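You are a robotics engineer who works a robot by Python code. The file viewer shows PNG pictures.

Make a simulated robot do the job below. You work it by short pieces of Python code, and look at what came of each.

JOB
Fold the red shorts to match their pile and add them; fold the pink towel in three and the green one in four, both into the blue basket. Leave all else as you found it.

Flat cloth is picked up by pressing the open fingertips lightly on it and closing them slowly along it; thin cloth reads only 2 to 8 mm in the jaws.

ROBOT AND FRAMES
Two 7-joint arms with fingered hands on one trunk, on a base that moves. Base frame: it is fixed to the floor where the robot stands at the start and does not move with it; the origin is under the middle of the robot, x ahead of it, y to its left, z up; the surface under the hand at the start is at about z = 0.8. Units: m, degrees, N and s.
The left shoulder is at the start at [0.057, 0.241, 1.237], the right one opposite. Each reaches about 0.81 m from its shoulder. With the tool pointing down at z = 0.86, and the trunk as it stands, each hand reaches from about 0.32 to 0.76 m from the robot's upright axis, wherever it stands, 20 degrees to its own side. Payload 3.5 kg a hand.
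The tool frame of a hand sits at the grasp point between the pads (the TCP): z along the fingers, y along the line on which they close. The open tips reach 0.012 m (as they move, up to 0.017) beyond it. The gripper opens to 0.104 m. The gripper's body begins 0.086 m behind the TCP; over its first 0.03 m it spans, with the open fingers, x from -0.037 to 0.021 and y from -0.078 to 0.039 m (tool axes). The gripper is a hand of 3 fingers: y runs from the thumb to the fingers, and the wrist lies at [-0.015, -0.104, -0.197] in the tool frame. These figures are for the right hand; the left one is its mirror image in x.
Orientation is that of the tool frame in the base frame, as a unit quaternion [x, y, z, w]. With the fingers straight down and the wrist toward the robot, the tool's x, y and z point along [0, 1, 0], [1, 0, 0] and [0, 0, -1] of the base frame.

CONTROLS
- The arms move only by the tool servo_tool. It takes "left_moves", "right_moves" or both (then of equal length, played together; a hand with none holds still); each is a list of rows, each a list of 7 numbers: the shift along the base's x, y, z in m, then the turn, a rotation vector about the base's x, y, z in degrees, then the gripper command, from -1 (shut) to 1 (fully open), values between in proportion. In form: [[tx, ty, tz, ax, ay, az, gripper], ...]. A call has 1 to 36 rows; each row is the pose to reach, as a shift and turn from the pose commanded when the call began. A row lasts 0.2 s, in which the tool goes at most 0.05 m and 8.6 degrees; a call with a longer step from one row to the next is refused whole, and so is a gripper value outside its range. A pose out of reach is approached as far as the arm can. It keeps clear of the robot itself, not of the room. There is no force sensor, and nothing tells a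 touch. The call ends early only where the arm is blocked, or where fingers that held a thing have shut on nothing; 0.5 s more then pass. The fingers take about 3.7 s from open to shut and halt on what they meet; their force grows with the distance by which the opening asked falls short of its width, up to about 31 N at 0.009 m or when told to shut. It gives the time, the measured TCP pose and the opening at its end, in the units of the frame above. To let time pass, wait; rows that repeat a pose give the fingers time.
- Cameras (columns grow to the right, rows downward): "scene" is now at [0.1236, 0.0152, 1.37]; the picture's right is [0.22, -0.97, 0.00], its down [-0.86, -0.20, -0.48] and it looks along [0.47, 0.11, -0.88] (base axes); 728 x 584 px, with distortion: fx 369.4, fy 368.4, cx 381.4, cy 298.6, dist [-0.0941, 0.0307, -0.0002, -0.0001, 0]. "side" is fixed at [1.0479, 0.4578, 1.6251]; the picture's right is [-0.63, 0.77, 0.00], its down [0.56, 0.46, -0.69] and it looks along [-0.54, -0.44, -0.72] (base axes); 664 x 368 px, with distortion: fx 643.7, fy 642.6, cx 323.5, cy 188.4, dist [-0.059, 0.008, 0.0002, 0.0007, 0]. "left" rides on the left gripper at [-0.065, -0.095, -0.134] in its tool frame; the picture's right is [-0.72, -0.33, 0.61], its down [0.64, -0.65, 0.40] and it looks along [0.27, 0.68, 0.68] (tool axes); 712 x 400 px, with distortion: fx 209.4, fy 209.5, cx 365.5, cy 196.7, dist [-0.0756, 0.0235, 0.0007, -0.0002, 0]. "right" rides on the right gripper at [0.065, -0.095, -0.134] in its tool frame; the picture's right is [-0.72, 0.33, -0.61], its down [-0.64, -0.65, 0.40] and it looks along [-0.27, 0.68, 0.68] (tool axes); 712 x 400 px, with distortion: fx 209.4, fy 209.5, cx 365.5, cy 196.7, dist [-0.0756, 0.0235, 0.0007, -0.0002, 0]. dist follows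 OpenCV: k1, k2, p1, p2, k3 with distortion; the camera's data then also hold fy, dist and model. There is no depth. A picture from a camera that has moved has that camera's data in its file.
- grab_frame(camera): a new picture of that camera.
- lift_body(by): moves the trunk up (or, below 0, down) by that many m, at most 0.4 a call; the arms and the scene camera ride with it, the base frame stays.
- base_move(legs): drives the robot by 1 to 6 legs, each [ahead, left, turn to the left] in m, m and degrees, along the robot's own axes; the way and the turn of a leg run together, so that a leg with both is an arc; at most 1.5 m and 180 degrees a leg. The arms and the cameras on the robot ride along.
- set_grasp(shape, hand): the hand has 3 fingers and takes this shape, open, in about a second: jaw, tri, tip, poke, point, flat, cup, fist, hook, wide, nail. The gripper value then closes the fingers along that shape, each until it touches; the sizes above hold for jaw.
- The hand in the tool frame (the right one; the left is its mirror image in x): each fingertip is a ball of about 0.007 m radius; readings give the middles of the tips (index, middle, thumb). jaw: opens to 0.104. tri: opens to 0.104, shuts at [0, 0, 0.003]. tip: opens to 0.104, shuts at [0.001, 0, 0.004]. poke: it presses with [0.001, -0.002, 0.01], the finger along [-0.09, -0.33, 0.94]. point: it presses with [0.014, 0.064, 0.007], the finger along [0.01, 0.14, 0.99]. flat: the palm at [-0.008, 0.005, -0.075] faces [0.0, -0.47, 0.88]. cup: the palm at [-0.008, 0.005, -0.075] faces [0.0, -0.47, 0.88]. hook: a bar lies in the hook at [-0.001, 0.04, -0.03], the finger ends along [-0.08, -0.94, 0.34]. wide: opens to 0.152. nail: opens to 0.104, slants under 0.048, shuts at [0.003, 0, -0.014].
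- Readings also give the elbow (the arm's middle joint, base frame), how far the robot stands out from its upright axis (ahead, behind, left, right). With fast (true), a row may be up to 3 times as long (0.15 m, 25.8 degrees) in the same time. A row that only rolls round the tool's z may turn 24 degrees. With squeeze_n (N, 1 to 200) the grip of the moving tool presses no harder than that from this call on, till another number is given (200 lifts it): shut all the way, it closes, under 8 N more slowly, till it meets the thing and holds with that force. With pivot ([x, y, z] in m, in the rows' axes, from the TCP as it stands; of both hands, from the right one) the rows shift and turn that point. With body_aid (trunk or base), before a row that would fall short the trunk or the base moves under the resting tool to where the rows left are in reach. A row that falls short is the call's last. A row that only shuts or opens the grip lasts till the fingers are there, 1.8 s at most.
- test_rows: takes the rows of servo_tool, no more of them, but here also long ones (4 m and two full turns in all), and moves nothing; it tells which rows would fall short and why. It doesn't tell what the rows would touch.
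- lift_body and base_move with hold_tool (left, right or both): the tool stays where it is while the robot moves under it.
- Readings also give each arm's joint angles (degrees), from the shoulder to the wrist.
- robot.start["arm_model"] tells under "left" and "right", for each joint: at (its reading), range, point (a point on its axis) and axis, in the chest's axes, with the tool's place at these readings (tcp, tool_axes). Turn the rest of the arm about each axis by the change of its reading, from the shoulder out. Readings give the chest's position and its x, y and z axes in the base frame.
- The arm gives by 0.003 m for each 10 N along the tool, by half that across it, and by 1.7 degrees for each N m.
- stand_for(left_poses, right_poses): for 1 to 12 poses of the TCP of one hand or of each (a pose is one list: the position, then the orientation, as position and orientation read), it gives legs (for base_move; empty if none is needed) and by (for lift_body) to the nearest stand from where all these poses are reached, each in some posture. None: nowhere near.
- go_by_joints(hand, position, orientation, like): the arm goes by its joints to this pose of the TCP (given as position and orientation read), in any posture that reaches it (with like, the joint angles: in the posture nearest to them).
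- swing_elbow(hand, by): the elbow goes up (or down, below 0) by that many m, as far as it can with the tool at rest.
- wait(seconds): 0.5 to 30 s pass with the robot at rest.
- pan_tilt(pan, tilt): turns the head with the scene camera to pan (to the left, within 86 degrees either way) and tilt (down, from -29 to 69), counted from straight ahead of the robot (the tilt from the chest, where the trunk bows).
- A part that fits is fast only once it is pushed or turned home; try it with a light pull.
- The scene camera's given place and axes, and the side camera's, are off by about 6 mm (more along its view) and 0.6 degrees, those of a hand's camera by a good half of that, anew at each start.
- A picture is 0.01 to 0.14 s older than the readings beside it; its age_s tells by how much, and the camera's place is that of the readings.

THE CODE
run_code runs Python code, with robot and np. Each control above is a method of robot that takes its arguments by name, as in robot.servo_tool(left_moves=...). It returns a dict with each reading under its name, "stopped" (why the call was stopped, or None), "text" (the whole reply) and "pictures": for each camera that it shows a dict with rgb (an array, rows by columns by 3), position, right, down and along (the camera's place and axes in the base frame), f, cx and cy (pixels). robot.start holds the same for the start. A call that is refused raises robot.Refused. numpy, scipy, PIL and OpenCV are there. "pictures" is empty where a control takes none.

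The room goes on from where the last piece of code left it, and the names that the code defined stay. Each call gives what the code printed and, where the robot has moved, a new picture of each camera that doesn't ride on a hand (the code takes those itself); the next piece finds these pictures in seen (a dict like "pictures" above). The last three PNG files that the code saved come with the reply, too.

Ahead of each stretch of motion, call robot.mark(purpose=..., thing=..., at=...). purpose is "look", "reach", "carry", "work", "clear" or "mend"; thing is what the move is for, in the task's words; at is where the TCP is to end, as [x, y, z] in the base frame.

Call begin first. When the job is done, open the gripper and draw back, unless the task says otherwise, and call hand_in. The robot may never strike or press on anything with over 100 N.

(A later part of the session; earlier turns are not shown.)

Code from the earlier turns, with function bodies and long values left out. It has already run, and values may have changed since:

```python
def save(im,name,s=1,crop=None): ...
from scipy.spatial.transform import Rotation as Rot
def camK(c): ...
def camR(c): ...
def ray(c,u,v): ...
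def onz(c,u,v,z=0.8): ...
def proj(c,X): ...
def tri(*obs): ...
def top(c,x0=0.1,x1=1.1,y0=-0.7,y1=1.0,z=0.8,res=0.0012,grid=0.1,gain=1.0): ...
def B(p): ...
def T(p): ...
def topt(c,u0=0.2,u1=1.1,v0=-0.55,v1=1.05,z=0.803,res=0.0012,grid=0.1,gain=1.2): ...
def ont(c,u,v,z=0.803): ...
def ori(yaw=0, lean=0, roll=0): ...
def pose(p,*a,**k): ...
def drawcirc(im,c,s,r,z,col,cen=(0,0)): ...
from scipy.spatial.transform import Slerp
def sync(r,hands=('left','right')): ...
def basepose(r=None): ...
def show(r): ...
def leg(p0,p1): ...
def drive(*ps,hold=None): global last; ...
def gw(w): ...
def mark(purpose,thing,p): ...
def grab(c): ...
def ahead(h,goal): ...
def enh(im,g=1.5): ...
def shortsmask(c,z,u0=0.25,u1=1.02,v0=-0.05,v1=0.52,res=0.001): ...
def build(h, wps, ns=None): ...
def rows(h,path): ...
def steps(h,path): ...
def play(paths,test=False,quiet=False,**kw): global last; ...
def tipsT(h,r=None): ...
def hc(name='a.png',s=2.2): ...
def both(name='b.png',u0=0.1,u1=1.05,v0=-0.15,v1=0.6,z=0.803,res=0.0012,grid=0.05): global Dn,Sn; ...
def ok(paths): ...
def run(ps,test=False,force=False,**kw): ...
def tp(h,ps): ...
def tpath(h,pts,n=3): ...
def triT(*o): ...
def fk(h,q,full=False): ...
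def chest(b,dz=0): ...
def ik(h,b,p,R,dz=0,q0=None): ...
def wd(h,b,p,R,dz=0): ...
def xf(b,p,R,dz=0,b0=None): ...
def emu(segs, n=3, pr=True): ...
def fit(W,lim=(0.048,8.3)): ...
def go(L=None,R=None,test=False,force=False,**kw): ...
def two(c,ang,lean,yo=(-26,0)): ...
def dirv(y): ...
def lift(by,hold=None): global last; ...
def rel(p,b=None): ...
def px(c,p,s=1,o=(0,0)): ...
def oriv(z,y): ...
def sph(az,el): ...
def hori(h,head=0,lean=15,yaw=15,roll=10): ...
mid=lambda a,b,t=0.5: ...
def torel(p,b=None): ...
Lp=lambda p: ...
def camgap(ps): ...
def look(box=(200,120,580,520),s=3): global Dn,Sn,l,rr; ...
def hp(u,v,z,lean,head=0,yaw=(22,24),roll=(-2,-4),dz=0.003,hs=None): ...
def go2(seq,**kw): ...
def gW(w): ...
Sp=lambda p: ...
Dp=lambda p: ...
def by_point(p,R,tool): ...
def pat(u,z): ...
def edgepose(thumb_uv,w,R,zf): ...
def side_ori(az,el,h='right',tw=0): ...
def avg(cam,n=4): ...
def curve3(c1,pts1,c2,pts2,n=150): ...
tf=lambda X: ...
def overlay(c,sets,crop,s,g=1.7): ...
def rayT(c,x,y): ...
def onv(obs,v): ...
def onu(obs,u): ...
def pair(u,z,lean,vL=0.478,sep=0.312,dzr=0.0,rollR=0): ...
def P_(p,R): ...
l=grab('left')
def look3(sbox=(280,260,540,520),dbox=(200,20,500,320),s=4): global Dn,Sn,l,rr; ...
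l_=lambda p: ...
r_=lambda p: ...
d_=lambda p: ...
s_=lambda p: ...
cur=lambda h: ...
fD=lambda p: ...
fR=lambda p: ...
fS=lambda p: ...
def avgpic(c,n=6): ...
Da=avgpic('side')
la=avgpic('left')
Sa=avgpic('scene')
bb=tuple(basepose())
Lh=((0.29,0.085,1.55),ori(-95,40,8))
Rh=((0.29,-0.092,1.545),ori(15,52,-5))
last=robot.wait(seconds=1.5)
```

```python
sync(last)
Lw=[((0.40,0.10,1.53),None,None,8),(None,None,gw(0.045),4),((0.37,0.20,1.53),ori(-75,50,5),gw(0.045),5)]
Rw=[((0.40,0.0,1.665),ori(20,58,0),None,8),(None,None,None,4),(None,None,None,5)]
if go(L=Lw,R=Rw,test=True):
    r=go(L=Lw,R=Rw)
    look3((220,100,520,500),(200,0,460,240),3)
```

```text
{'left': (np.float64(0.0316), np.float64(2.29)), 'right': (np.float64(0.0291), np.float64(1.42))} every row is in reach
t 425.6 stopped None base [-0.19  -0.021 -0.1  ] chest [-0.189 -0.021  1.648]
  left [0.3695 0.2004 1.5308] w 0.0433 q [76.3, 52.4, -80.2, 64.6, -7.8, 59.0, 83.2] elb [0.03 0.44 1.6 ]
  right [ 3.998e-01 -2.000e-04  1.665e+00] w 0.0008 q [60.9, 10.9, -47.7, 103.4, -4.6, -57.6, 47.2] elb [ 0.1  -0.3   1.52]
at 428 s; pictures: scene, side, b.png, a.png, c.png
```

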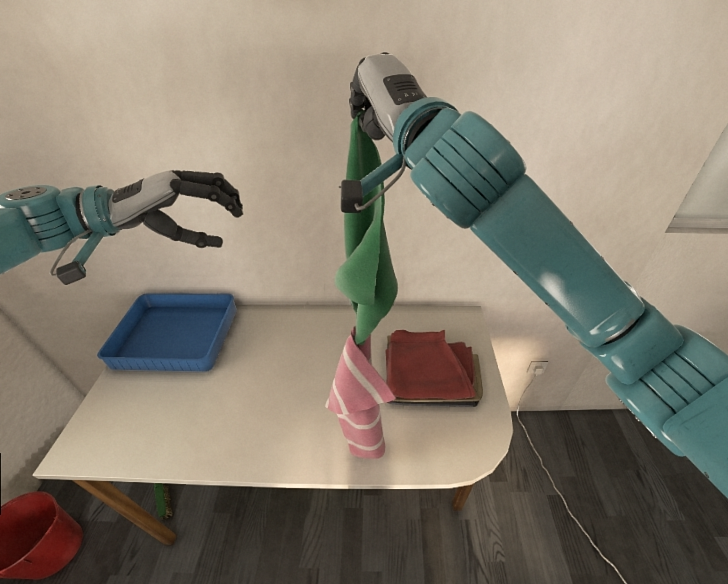

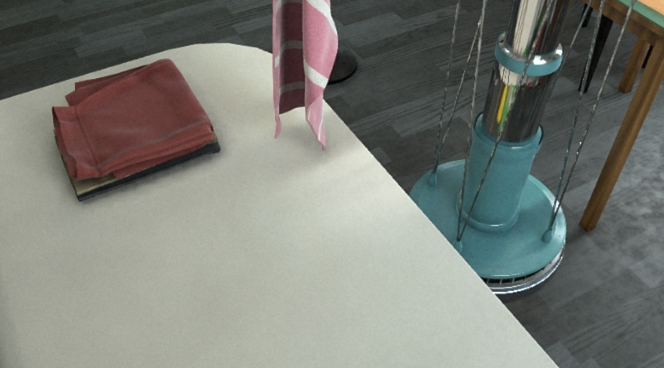

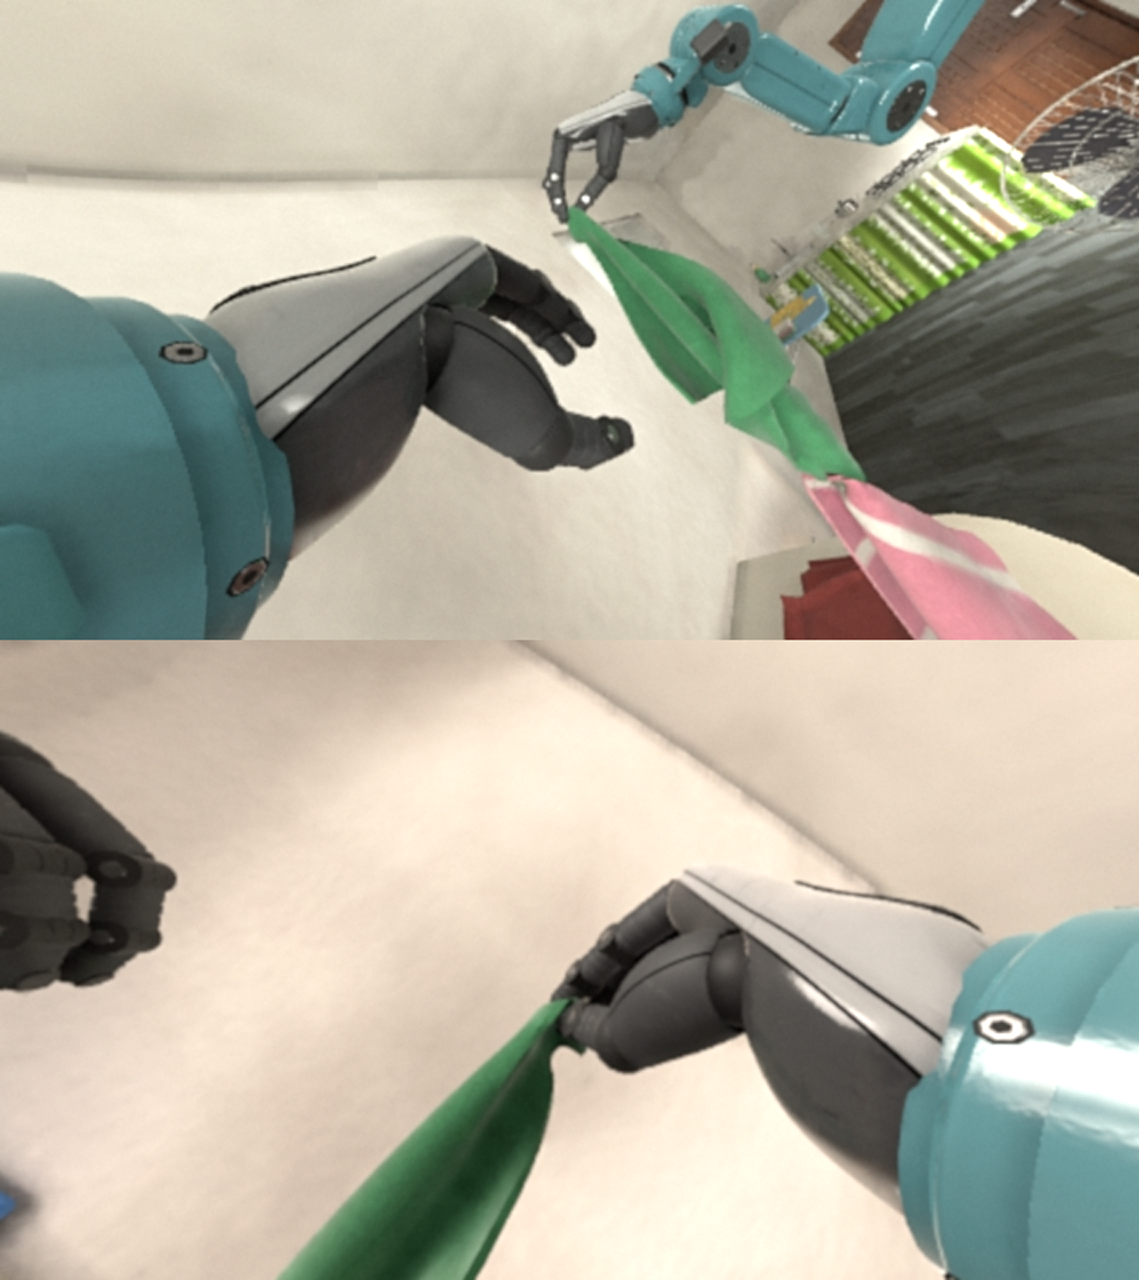

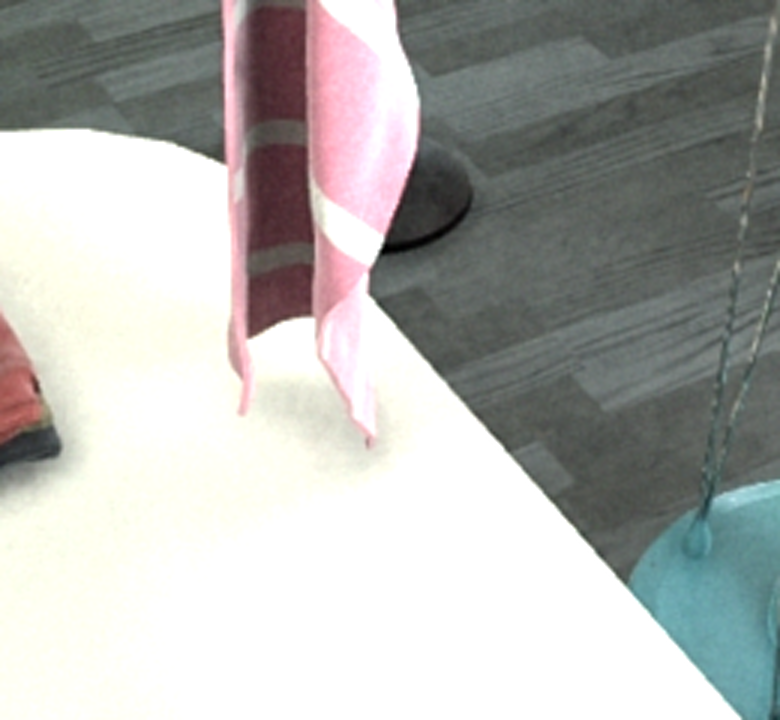

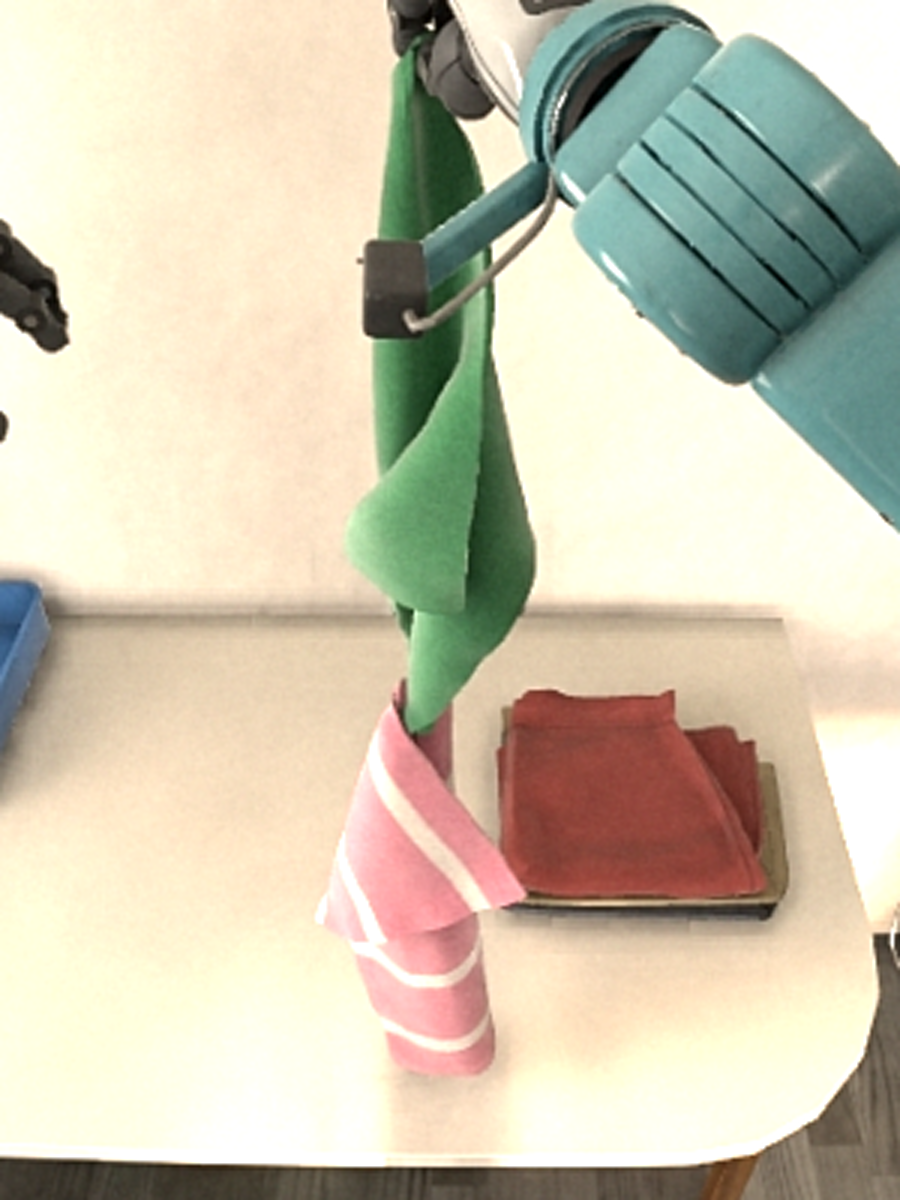

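```python
la=avgpic('left'); Sa=avgpic('scene')
save(enh(la['rgb'],1.1),'b.png',5,(340,120,600,370))
save(enh(Sa['rgb'],1.4),'c.png',7,(310,200,430,380))
```

```text
at 431 s; pictures: b.png, c.png
```

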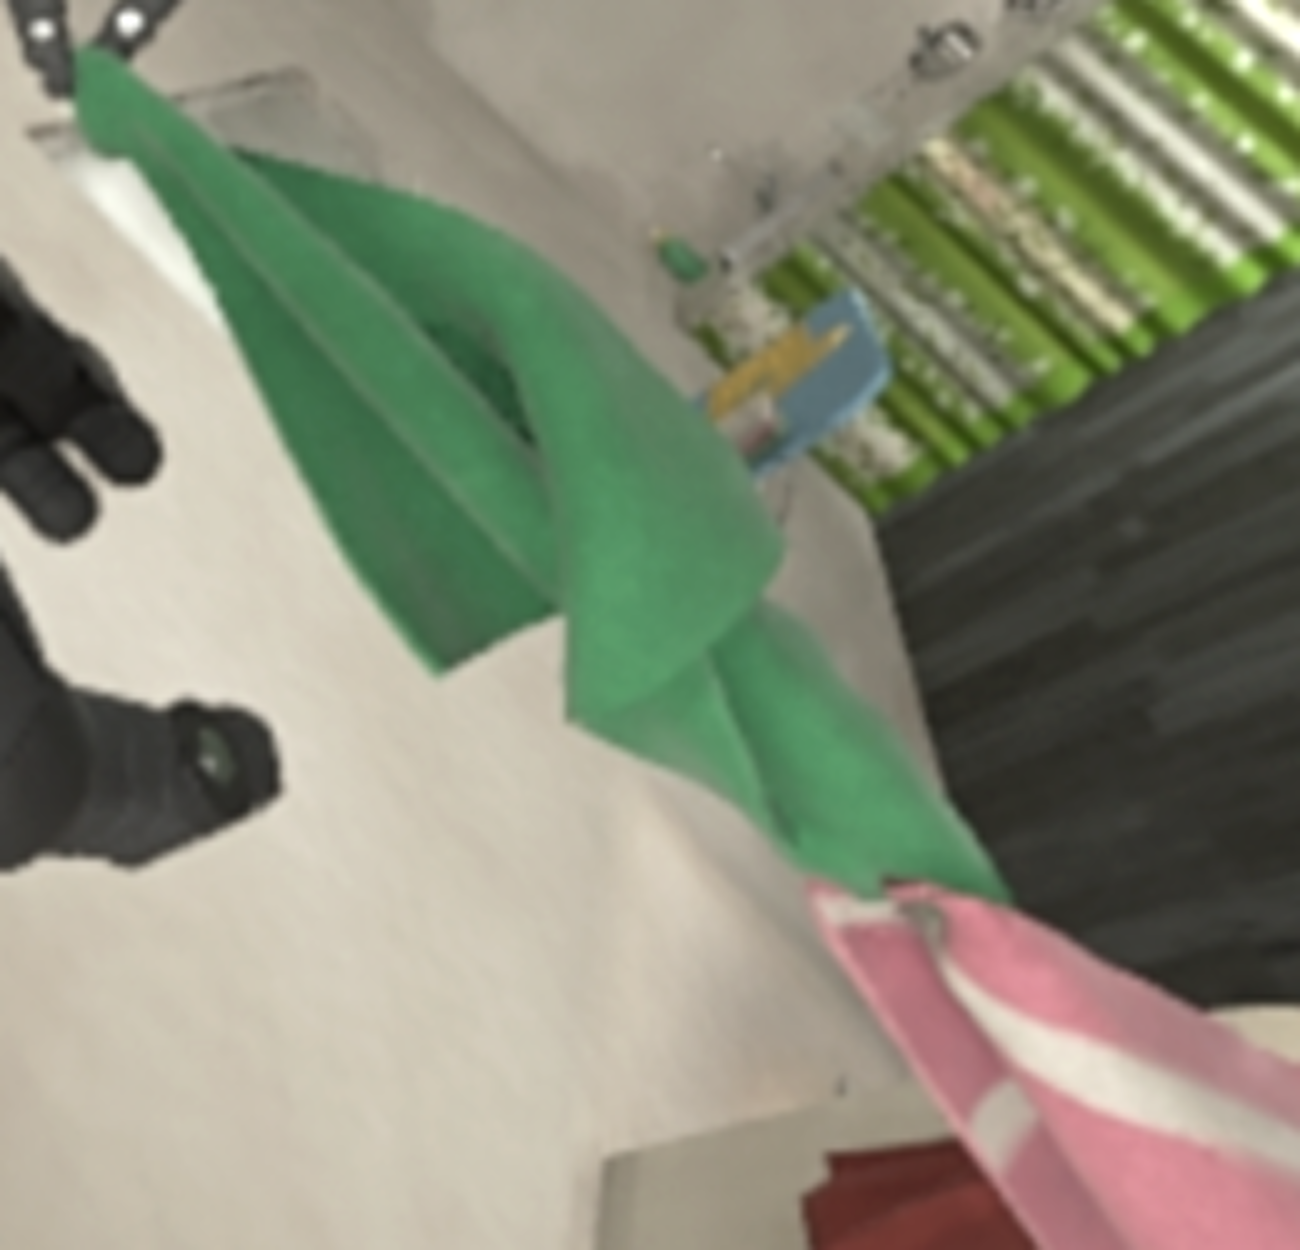

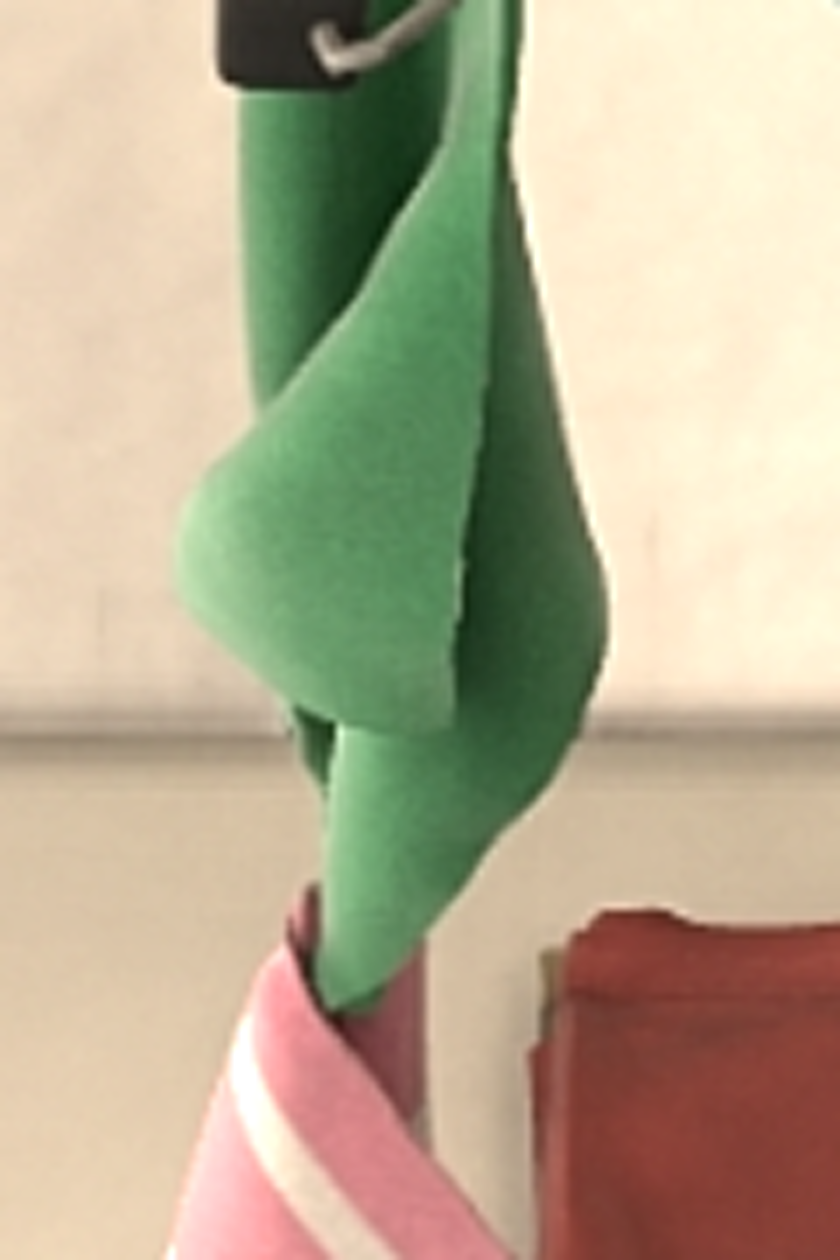

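```python
fL=lambda p:px(la,p,5,(340,120)); fS=lambda p:px(Sa,p,7,(310,200))
print('G4',triT(fL((783,548)),fS((455,730))))
print('pinktop',triT(fL((808,882)),fS((312,888))), triT(fL((885,882)),fS((290,940))))
print('green low',triT(fL((1012,900)),fS((335,1015))))
curve3(fL,[(783,548),(750,600),(690,665),(630,700),(570,718),(680,765),(770,830)],fS,[(455,730),(380,730),(300,710),(230,650),(180,580)])
for u in (0.42,0.45,0.48):
    print(u,onu(fL((440,675)),u))
print(T(la['position']),T(Sa['position']))
```

```text
G4 (array([ 0.3496, -0.0116,  1.3967]), array([0.0007, 0.0007]))
pinktop (array([0.3976, 0.027 , 1.3092]), array([0.0106, 0.0106])) (array([0.3784, 0.032 , 1.3058]), array([0.0082, 0.0082]))
green low (array([0.3624, 0.0215, 1.284 ]), array([0.0015, 0.0015]))
(783, 548) -> [401. 730.] [3.4570e-01 8.0000e-04 1.4013e+00] [0. 0.]
(750, 600) -> [277. 690.] [0.3549 0.0298 1.4055] [0.0001 0.0001]
(690, 665) -> [219. 634.] [0.3756 0.0449 1.4047] [0.0001 0.0001]
(630, 700) -> [180. 580.] [0.3916 0.0553 1.4088] [0.0003 0.0003]
(570, 718) -> [180. 580.] [0.4044 0.0566 1.4078] [0.0076 0.0076]
(680, 765) -> [228. 648.] [0.3991 0.0461 1.3802] [0.0001 0.0001]
(770, 830) -> [381. 730.] [0.4129 0.0106 1.3316] [0.0054 0.0054]
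0.42 [0.42       0.07512907 1.45139294]
0.45 [0.45       0.02846864 1.43522036]
0.48 [ 0.48       -0.01819178  1.41904778]
[0.25396513 0.33337098 1.5409    ] [-0.09117652 -0.02165552  1.8072    ]
at 431 s; pictures: none, as the robot has not moved
```

```python
K=np.array([0.385,0.025,1.298])
def lookpose(K,R,q=(-0.095,-0.047,-0.016)): return K-T(R.apply(q))
RA=ori(-65,62,0); pA=lookpose(K,RA); print(pA)
mark('look','green towel',pA)
W=[((0.44,0.17,1.40),ori(-68,58,0),gw(0.04),6),(pA,RA,gw(0.035),6)]
if go(L=W,test=True):
    r=go(L=W)
    la=avgpic('left'); Sa=avgpic('scene')
    save(enh(la['rgb'],1.1),'b.png',3.5,(340,60,712,400))
    save(enh(Sa['rgb'],1.4),'c.png',5,(260,200,430,420))
```

```text
[0.48639478 0.03234735 1.33198699]
{'left': (np.float64(0.0326), np.float64(1.5))} left hand would fall short: row 5, 6, 7, 8, 9, 10, 11, 12 (row 5: the arm is stretched; short by 0.021 m and 1.0 degrees; the last pose is in reach with the trunk moved by -0.2 m; with body_aid the robot looks for a place from which the rows are in reach)
at 431 s; pictures: scene, side
```

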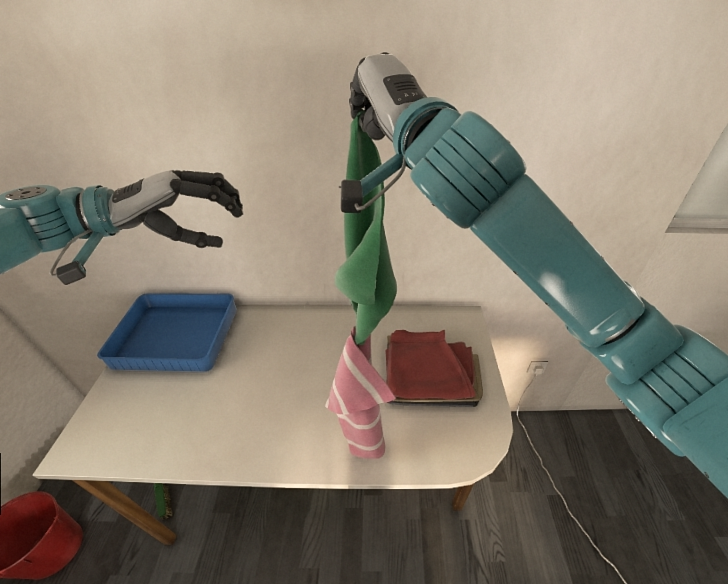

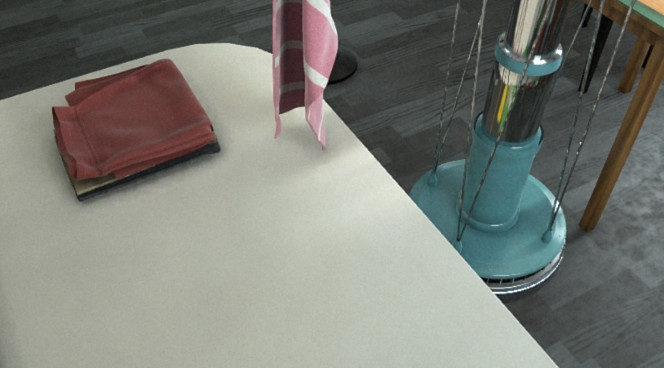

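```python
for b,dz in [((-0.07,-0.02,0),0),((-0.05,-0.05,0),0),((-0.09,-0.05,0),-0.05)]:
    print(b,dz); emu([(b,dz,{'left':((0.44,0.17,1.40),ori(-68,58,0)),'right':cur('right')}),(b,dz,{'left':(pA,RA),'right':cur('right')}),(b,dz,{'left':(lookpose(K,ori(-100,62)),ori(-100,62)),'right':cur('right')})],n=6)
```

```text
(-0.07, -0.02, 0) 0
False left hand would fall short: row 14, 15, 16, 17, 18 (row 14: the arm is stretched; short by 0.003 m and 2.0 degrees; the last pose is in reach with the trunk moved by -0.2 m; with body_aid the robot looks for a place from which the rows are in reach)
(-0.05, -0.05, 0) 0
False left hand would fall short: row 15, 16, 17, 18 (row 15: the arm is stretched; short by 0.005 m and 3.0 degrees; the last pose is in reach with the trunk moved by -0.15 m; with body_aid the robot looks for a place from which the rows are in reach)
(-0.09, -0.05, 0) -0.05
False left hand would fall short: row 15, 16, 17, 18 (row 15: the arm is stretched; short by 0.011 m and 6.0 degrees; the last pose is in reach with the trunk moved by -0.3 m; with body_aid the robot looks for a place from which the rows are in reach)
at 431 s; pictures: scene, side
```

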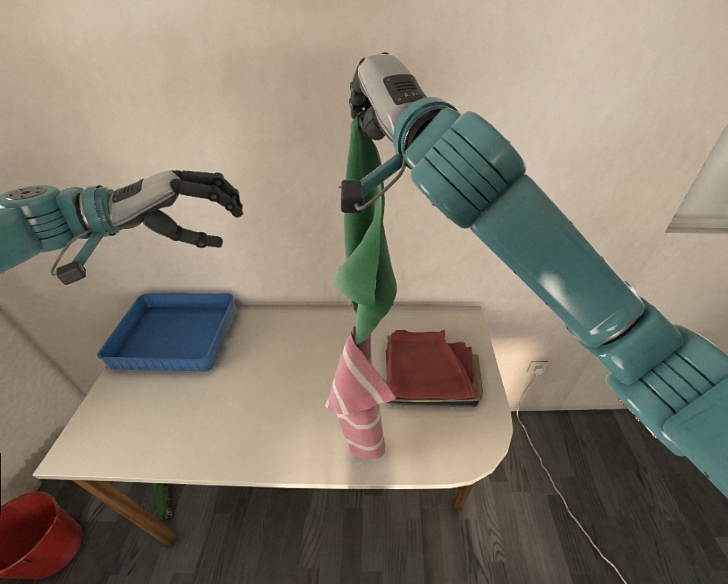

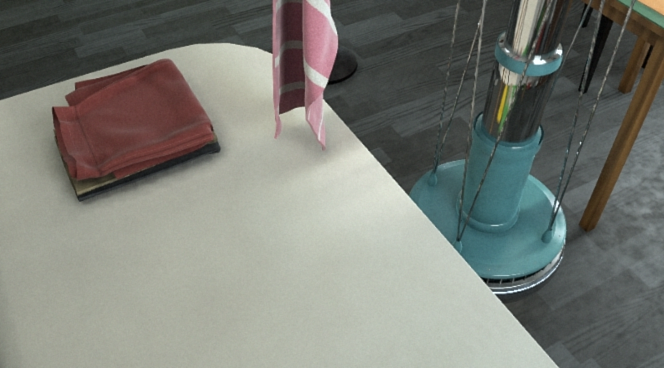

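```python
drive((-0.06,-0.02,0),hold='right')
W=[((0.48,0.15,1.40),ori(-68,58,0),gw(0.04),5),(pA,RA,gw(0.035),6)]
r=go(L=W)
la=avgpic('left'); Sa=avgpic('scene')
save(enh(la['rgb'],1.1),'b.png',3.5,(340,60,712,400))
save(enh(Sa['rgb'],1.4),'c.png',4.5,(260,220,450,480))
```

```text
t 434.2 stopped None base [-0.059 -0.022 -0.1  ] chest [-0.058 -0.021  1.648]
  left [0.5006 0.2026 1.5303] w 0.0433 q [76.2, 52.4, -80.1, 64.6, -7.8, 58.9, 83.1] elb [0.16 0.44 1.6 ]
  right [4.012e-01 5.000e-04 1.665e+00] w 0.0008 q [54.9, 10.5, -50.9, 131.3, -10.4, -81.9, 45.6] elb [ 0.22 -0.29  1.49]
t 437.8 stopped None base [-0.059 -0.022 -0.1  ] chest [-0.058 -0.021  1.648]
  left [0.4855 0.0321 1.3323] w 0.0358 q [45.6, 26.2, -68.7, 53.2, 4.0, 49.9, 48.7] elb [0.17 0.33 1.46]
  right [4.0060e-01 6.0000e-04 1.6653e+00] w 0.0008 q [54.9, 10.5, -50.9, 131.3, -10.4, -82.0, 45.6] elb [ 0.22 -0.29  1.49]
at 439 s; pictures: scene, side, b.png, c.png
```

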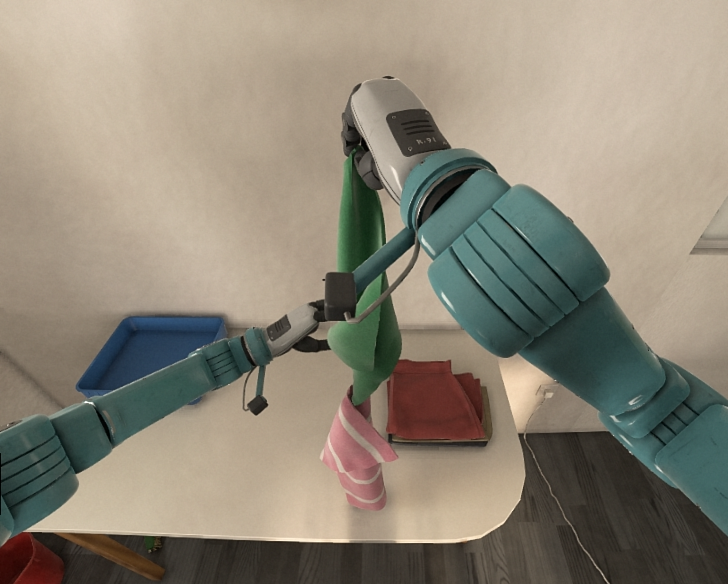

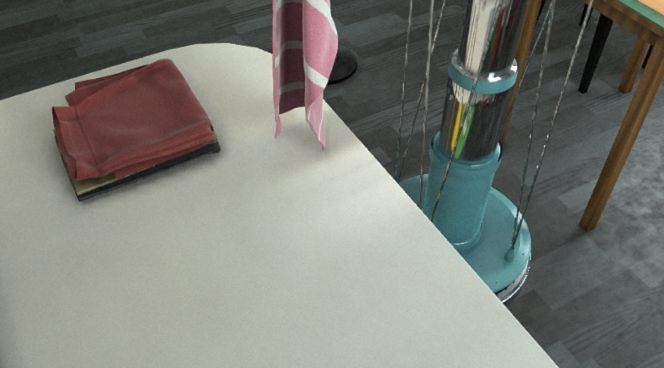

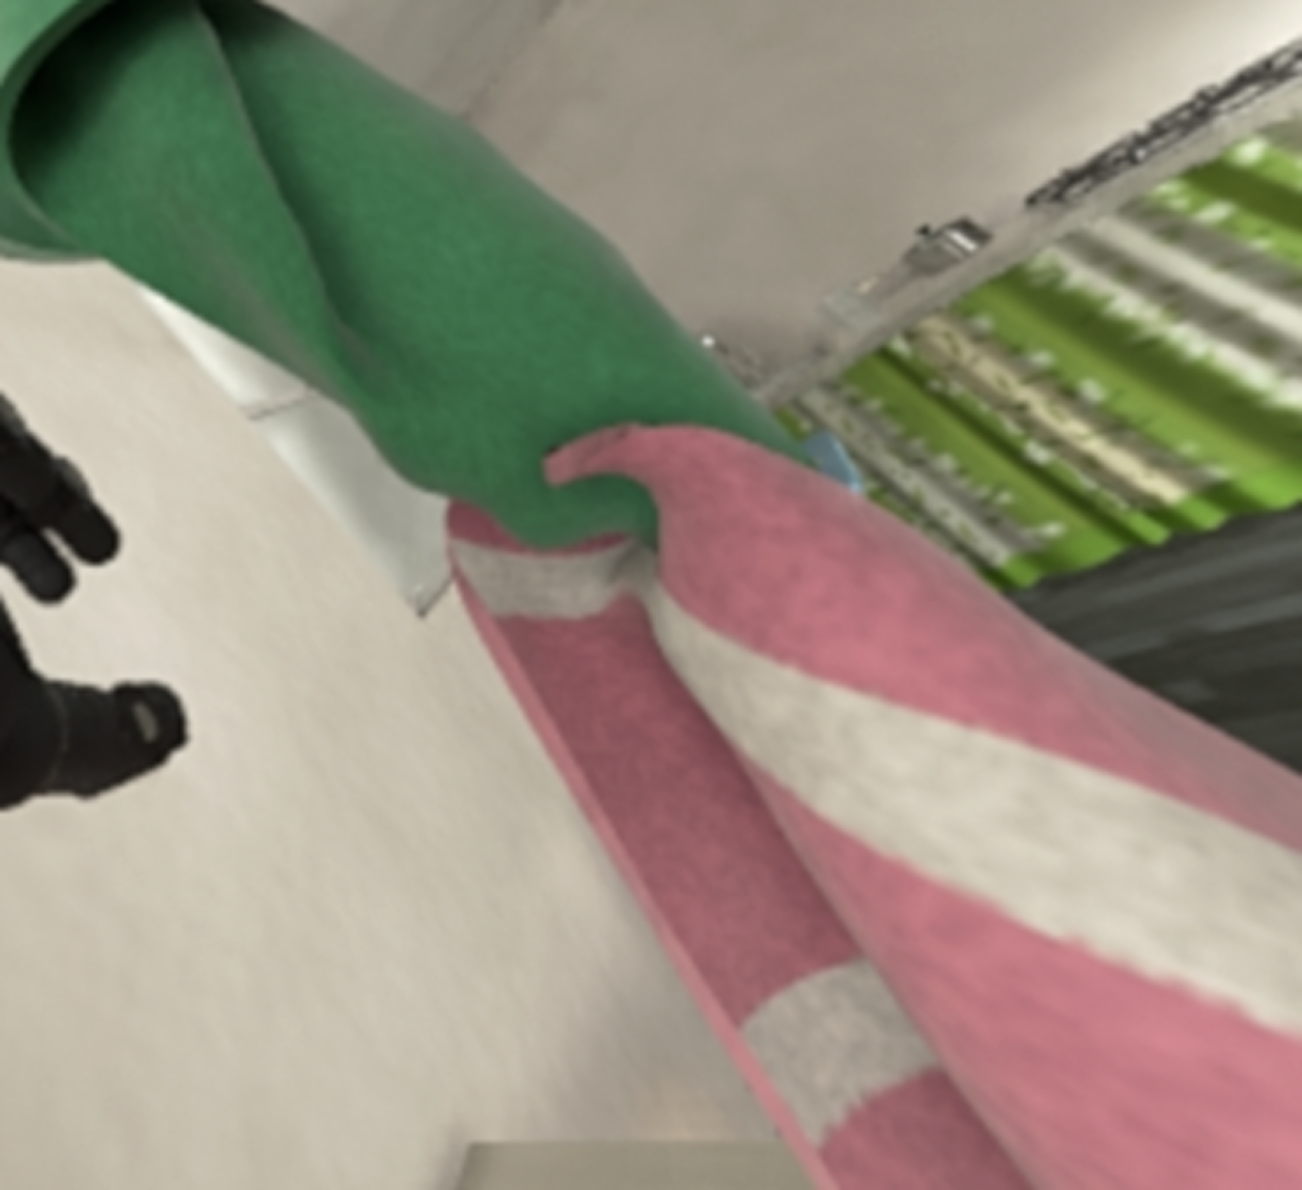

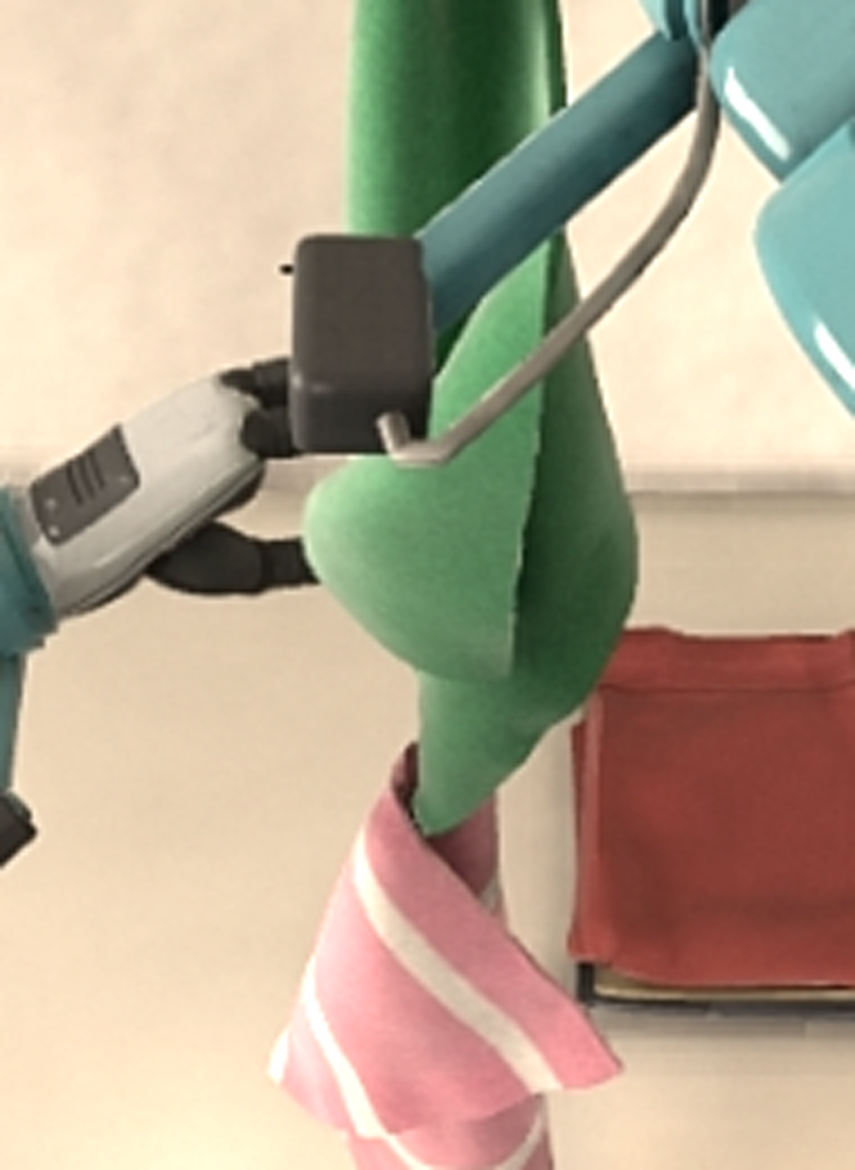

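```python
lb=la
save(enh(la['rgb'],1.2),'b.png',2)
rr=grab('right'); save(enh(rr['rgb'],1.5),'a.png',2)
```

```text
at 439 s; pictures: b.png, a.png
```

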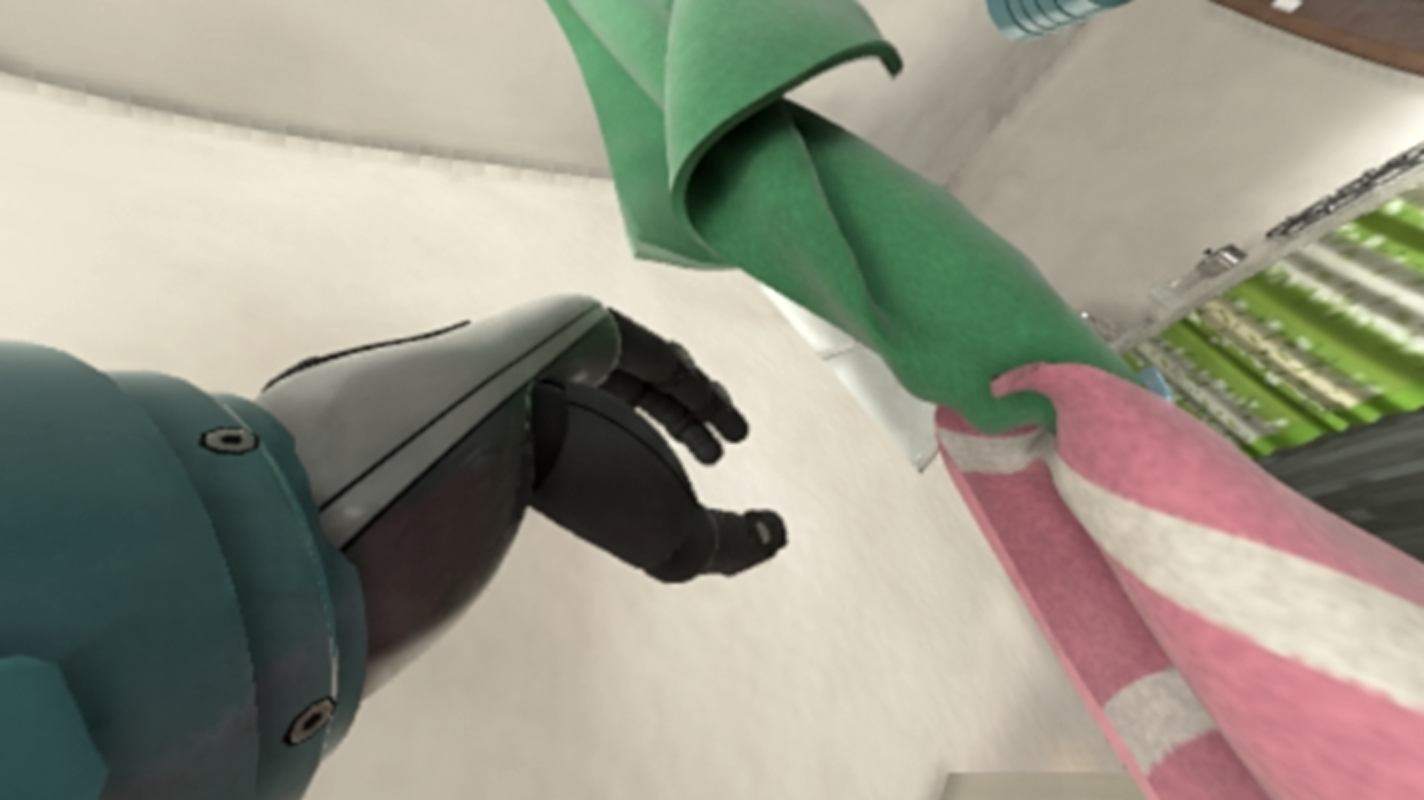

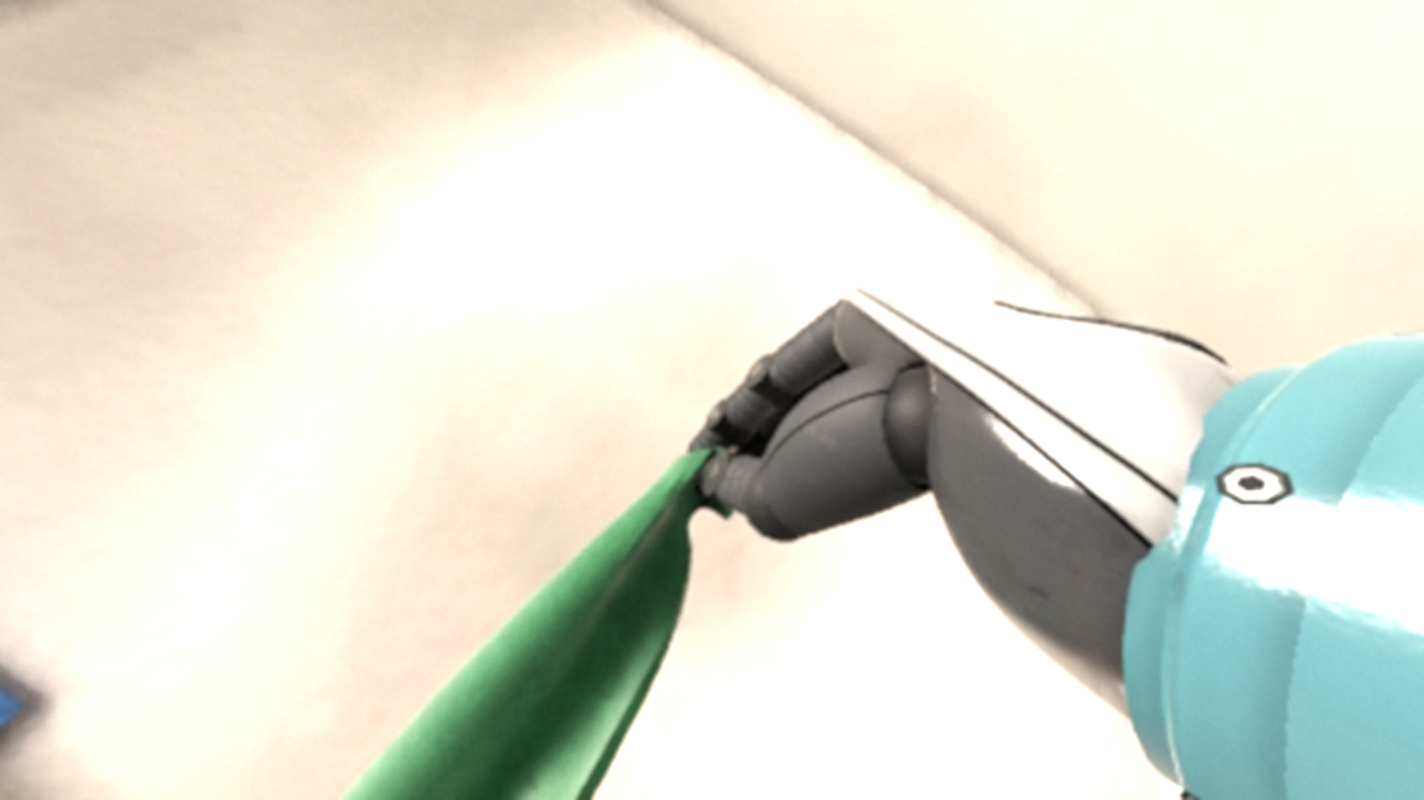

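```python
f1=lambda p:px(lb,p,2); f2=lambda p:px(l,p,5,(340,120))
print('G2',triT(f1((635,256)),f2((440,675))))
curve3(f1,[(625,220),(612,170),(598,110),(575,50),(550,3)],f2,[(440,675),(350,555),(290,440),(215,300),(130,155)])
curve3(f1,[(670,262),(700,266),(735,266)],f2,[(440,675),(500,640),(562,612)])
print('G4',triT(f1((900,70)),f2((783,548))))
curve3(f1,[(870,48),(800,85),(720,130),(678,190),(700,245),(745,272),(830,325),(900,385),(960,415),(990,430)],f2,[(783,548),(750,600),(690,665),(630,700),(570,718),(680,765),(770,830),(808,875),(870,900),(910,905)]);
```

```text
G2 (array([0.4528, 0.0327, 1.4352]), array([0.004, 0.004]))
(625, 220) -> [440. 675.] [0.4418 0.0428 1.4399] [0.0002 0.0002]
(612, 170) -> [341. 537.] [0.4478 0.0186 1.4906] [0.0001 0.0001]
(598, 110) -> [273. 408.] [0.4399 0.0037 1.5393] [0. 0.]
(575, 50) -> [210. 291.] [ 4.2800e-01 -1.2000e-03  1.5853e+00] [0. 0.]
(550, 3) -> [167. 217.] [0.4173 0.0037 1.614 ] [0. 0.]
(670, 262) -> [443. 673.] [0.4564 0.0171 1.431 ] [0.0001 0.0001]
(700, 266) -> [467. 659.] [0.4544 0.0028 1.4257] [0. 0.]
(735, 266) -> [498. 641.] [ 0.4491 -0.0137  1.4194] [0. 0.]
G4 (array([ 0.3479, -0.0034,  1.3994]), array([0.0007, 0.0007]))
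(870, 48) -> [769. 570.] [0.3498 0.0139 1.4029] [0.0002 0.0002]
(800, 85) -> [719. 633.] [0.3671 0.0341 1.4031] [0. 0.]
(720, 130) -> [741. 809.] [0.3788 0.0794 1.3805] [0.0001 0.0001]
(678, 190) -> [578. 716.] [0.4098 0.0523 1.4107] [0. 0.]
(700, 245) -> [571. 718.] [0.4234 0.0369 1.4036] [0.0024 0.0024]
(745, 272) -> [582. 723.] [0.429  0.0193 1.3927] [0. 0.]
(830, 325) -> [662. 757.] [ 0.427  -0.0018  1.3585] [0.0001 0.0001]
(900, 385) -> [725. 797.] [ 0.4298 -0.0213  1.3238] [0.0001 0.0001]
(960, 415) -> [827. 883.] [0.4081 0.0107 1.3024] [0.0002 0.0002]
(990, 430) -> [857. 895.] [0.4046 0.0088 1.2933] [0.0001 0.0001]
at 439 s; pictures: none, as the robot has not moved
```

```python
RG2=side_ori(-82,-25,'left'); zG=T(RG2.apply([0,0,1])); pG2=np.array([0.451,0.012,1.451]); preG=pG2-0.055*zG
print(T(RG2.apply(np.eye(3))),preG)
mark('reach','green towel',pG2)
W=[((0.47,0.115,1.385),Slerp([0,1],Rot.concatenate([RA,RG2]))(0.4),gw(0.032),5),(preG+[0,0.02,0.0],RG2,gw(0.03),6),(preG,RG2,gw(0.03),2)]
if go(L=W+[(pG2,RG2,None,4)],test=True):
    r=go(L=W)
    la=avgpic('left',3); Sa=avgpic('scene',3)
    save(enh(la['rgb'],1.2),'b.png',2)
    save(enh(Sa['rgb'],1.4),'c.png',4.5,(240,180,450,440))
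```

```text
[[-0.27030971  0.47202123 -0.83912372]
 [ 0.93675221 -0.07231952 -0.34244005]
 [-0.22232399 -0.87861587 -0.42261826]] [0.44406265 0.06136182 1.474244  ]
{'left': (np.float64(0.0269), np.float64(7.16))} every row is in reach
t 442.5 stopped None base [-0.059 -0.022 -0.1  ] chest [-0.058 -0.021  1.648]
  left [0.4431 0.0612 1.4749] w 0.0311 q [53.9, 52.6, -65.2, 113.3, 40.7, -26.6, 104.2] elb [0.13 0.44 1.54]
  right [4.0070e-01 3.0000e-04 1.6653e+00] w 0.0008 q [55.0, 10.5, -50.8, 131.3, -10.3, -82.0, 45.6] elb [ 0.22 -0.29  1.49]
at 443 s; pictures: scene, side, b.png, c.png
```

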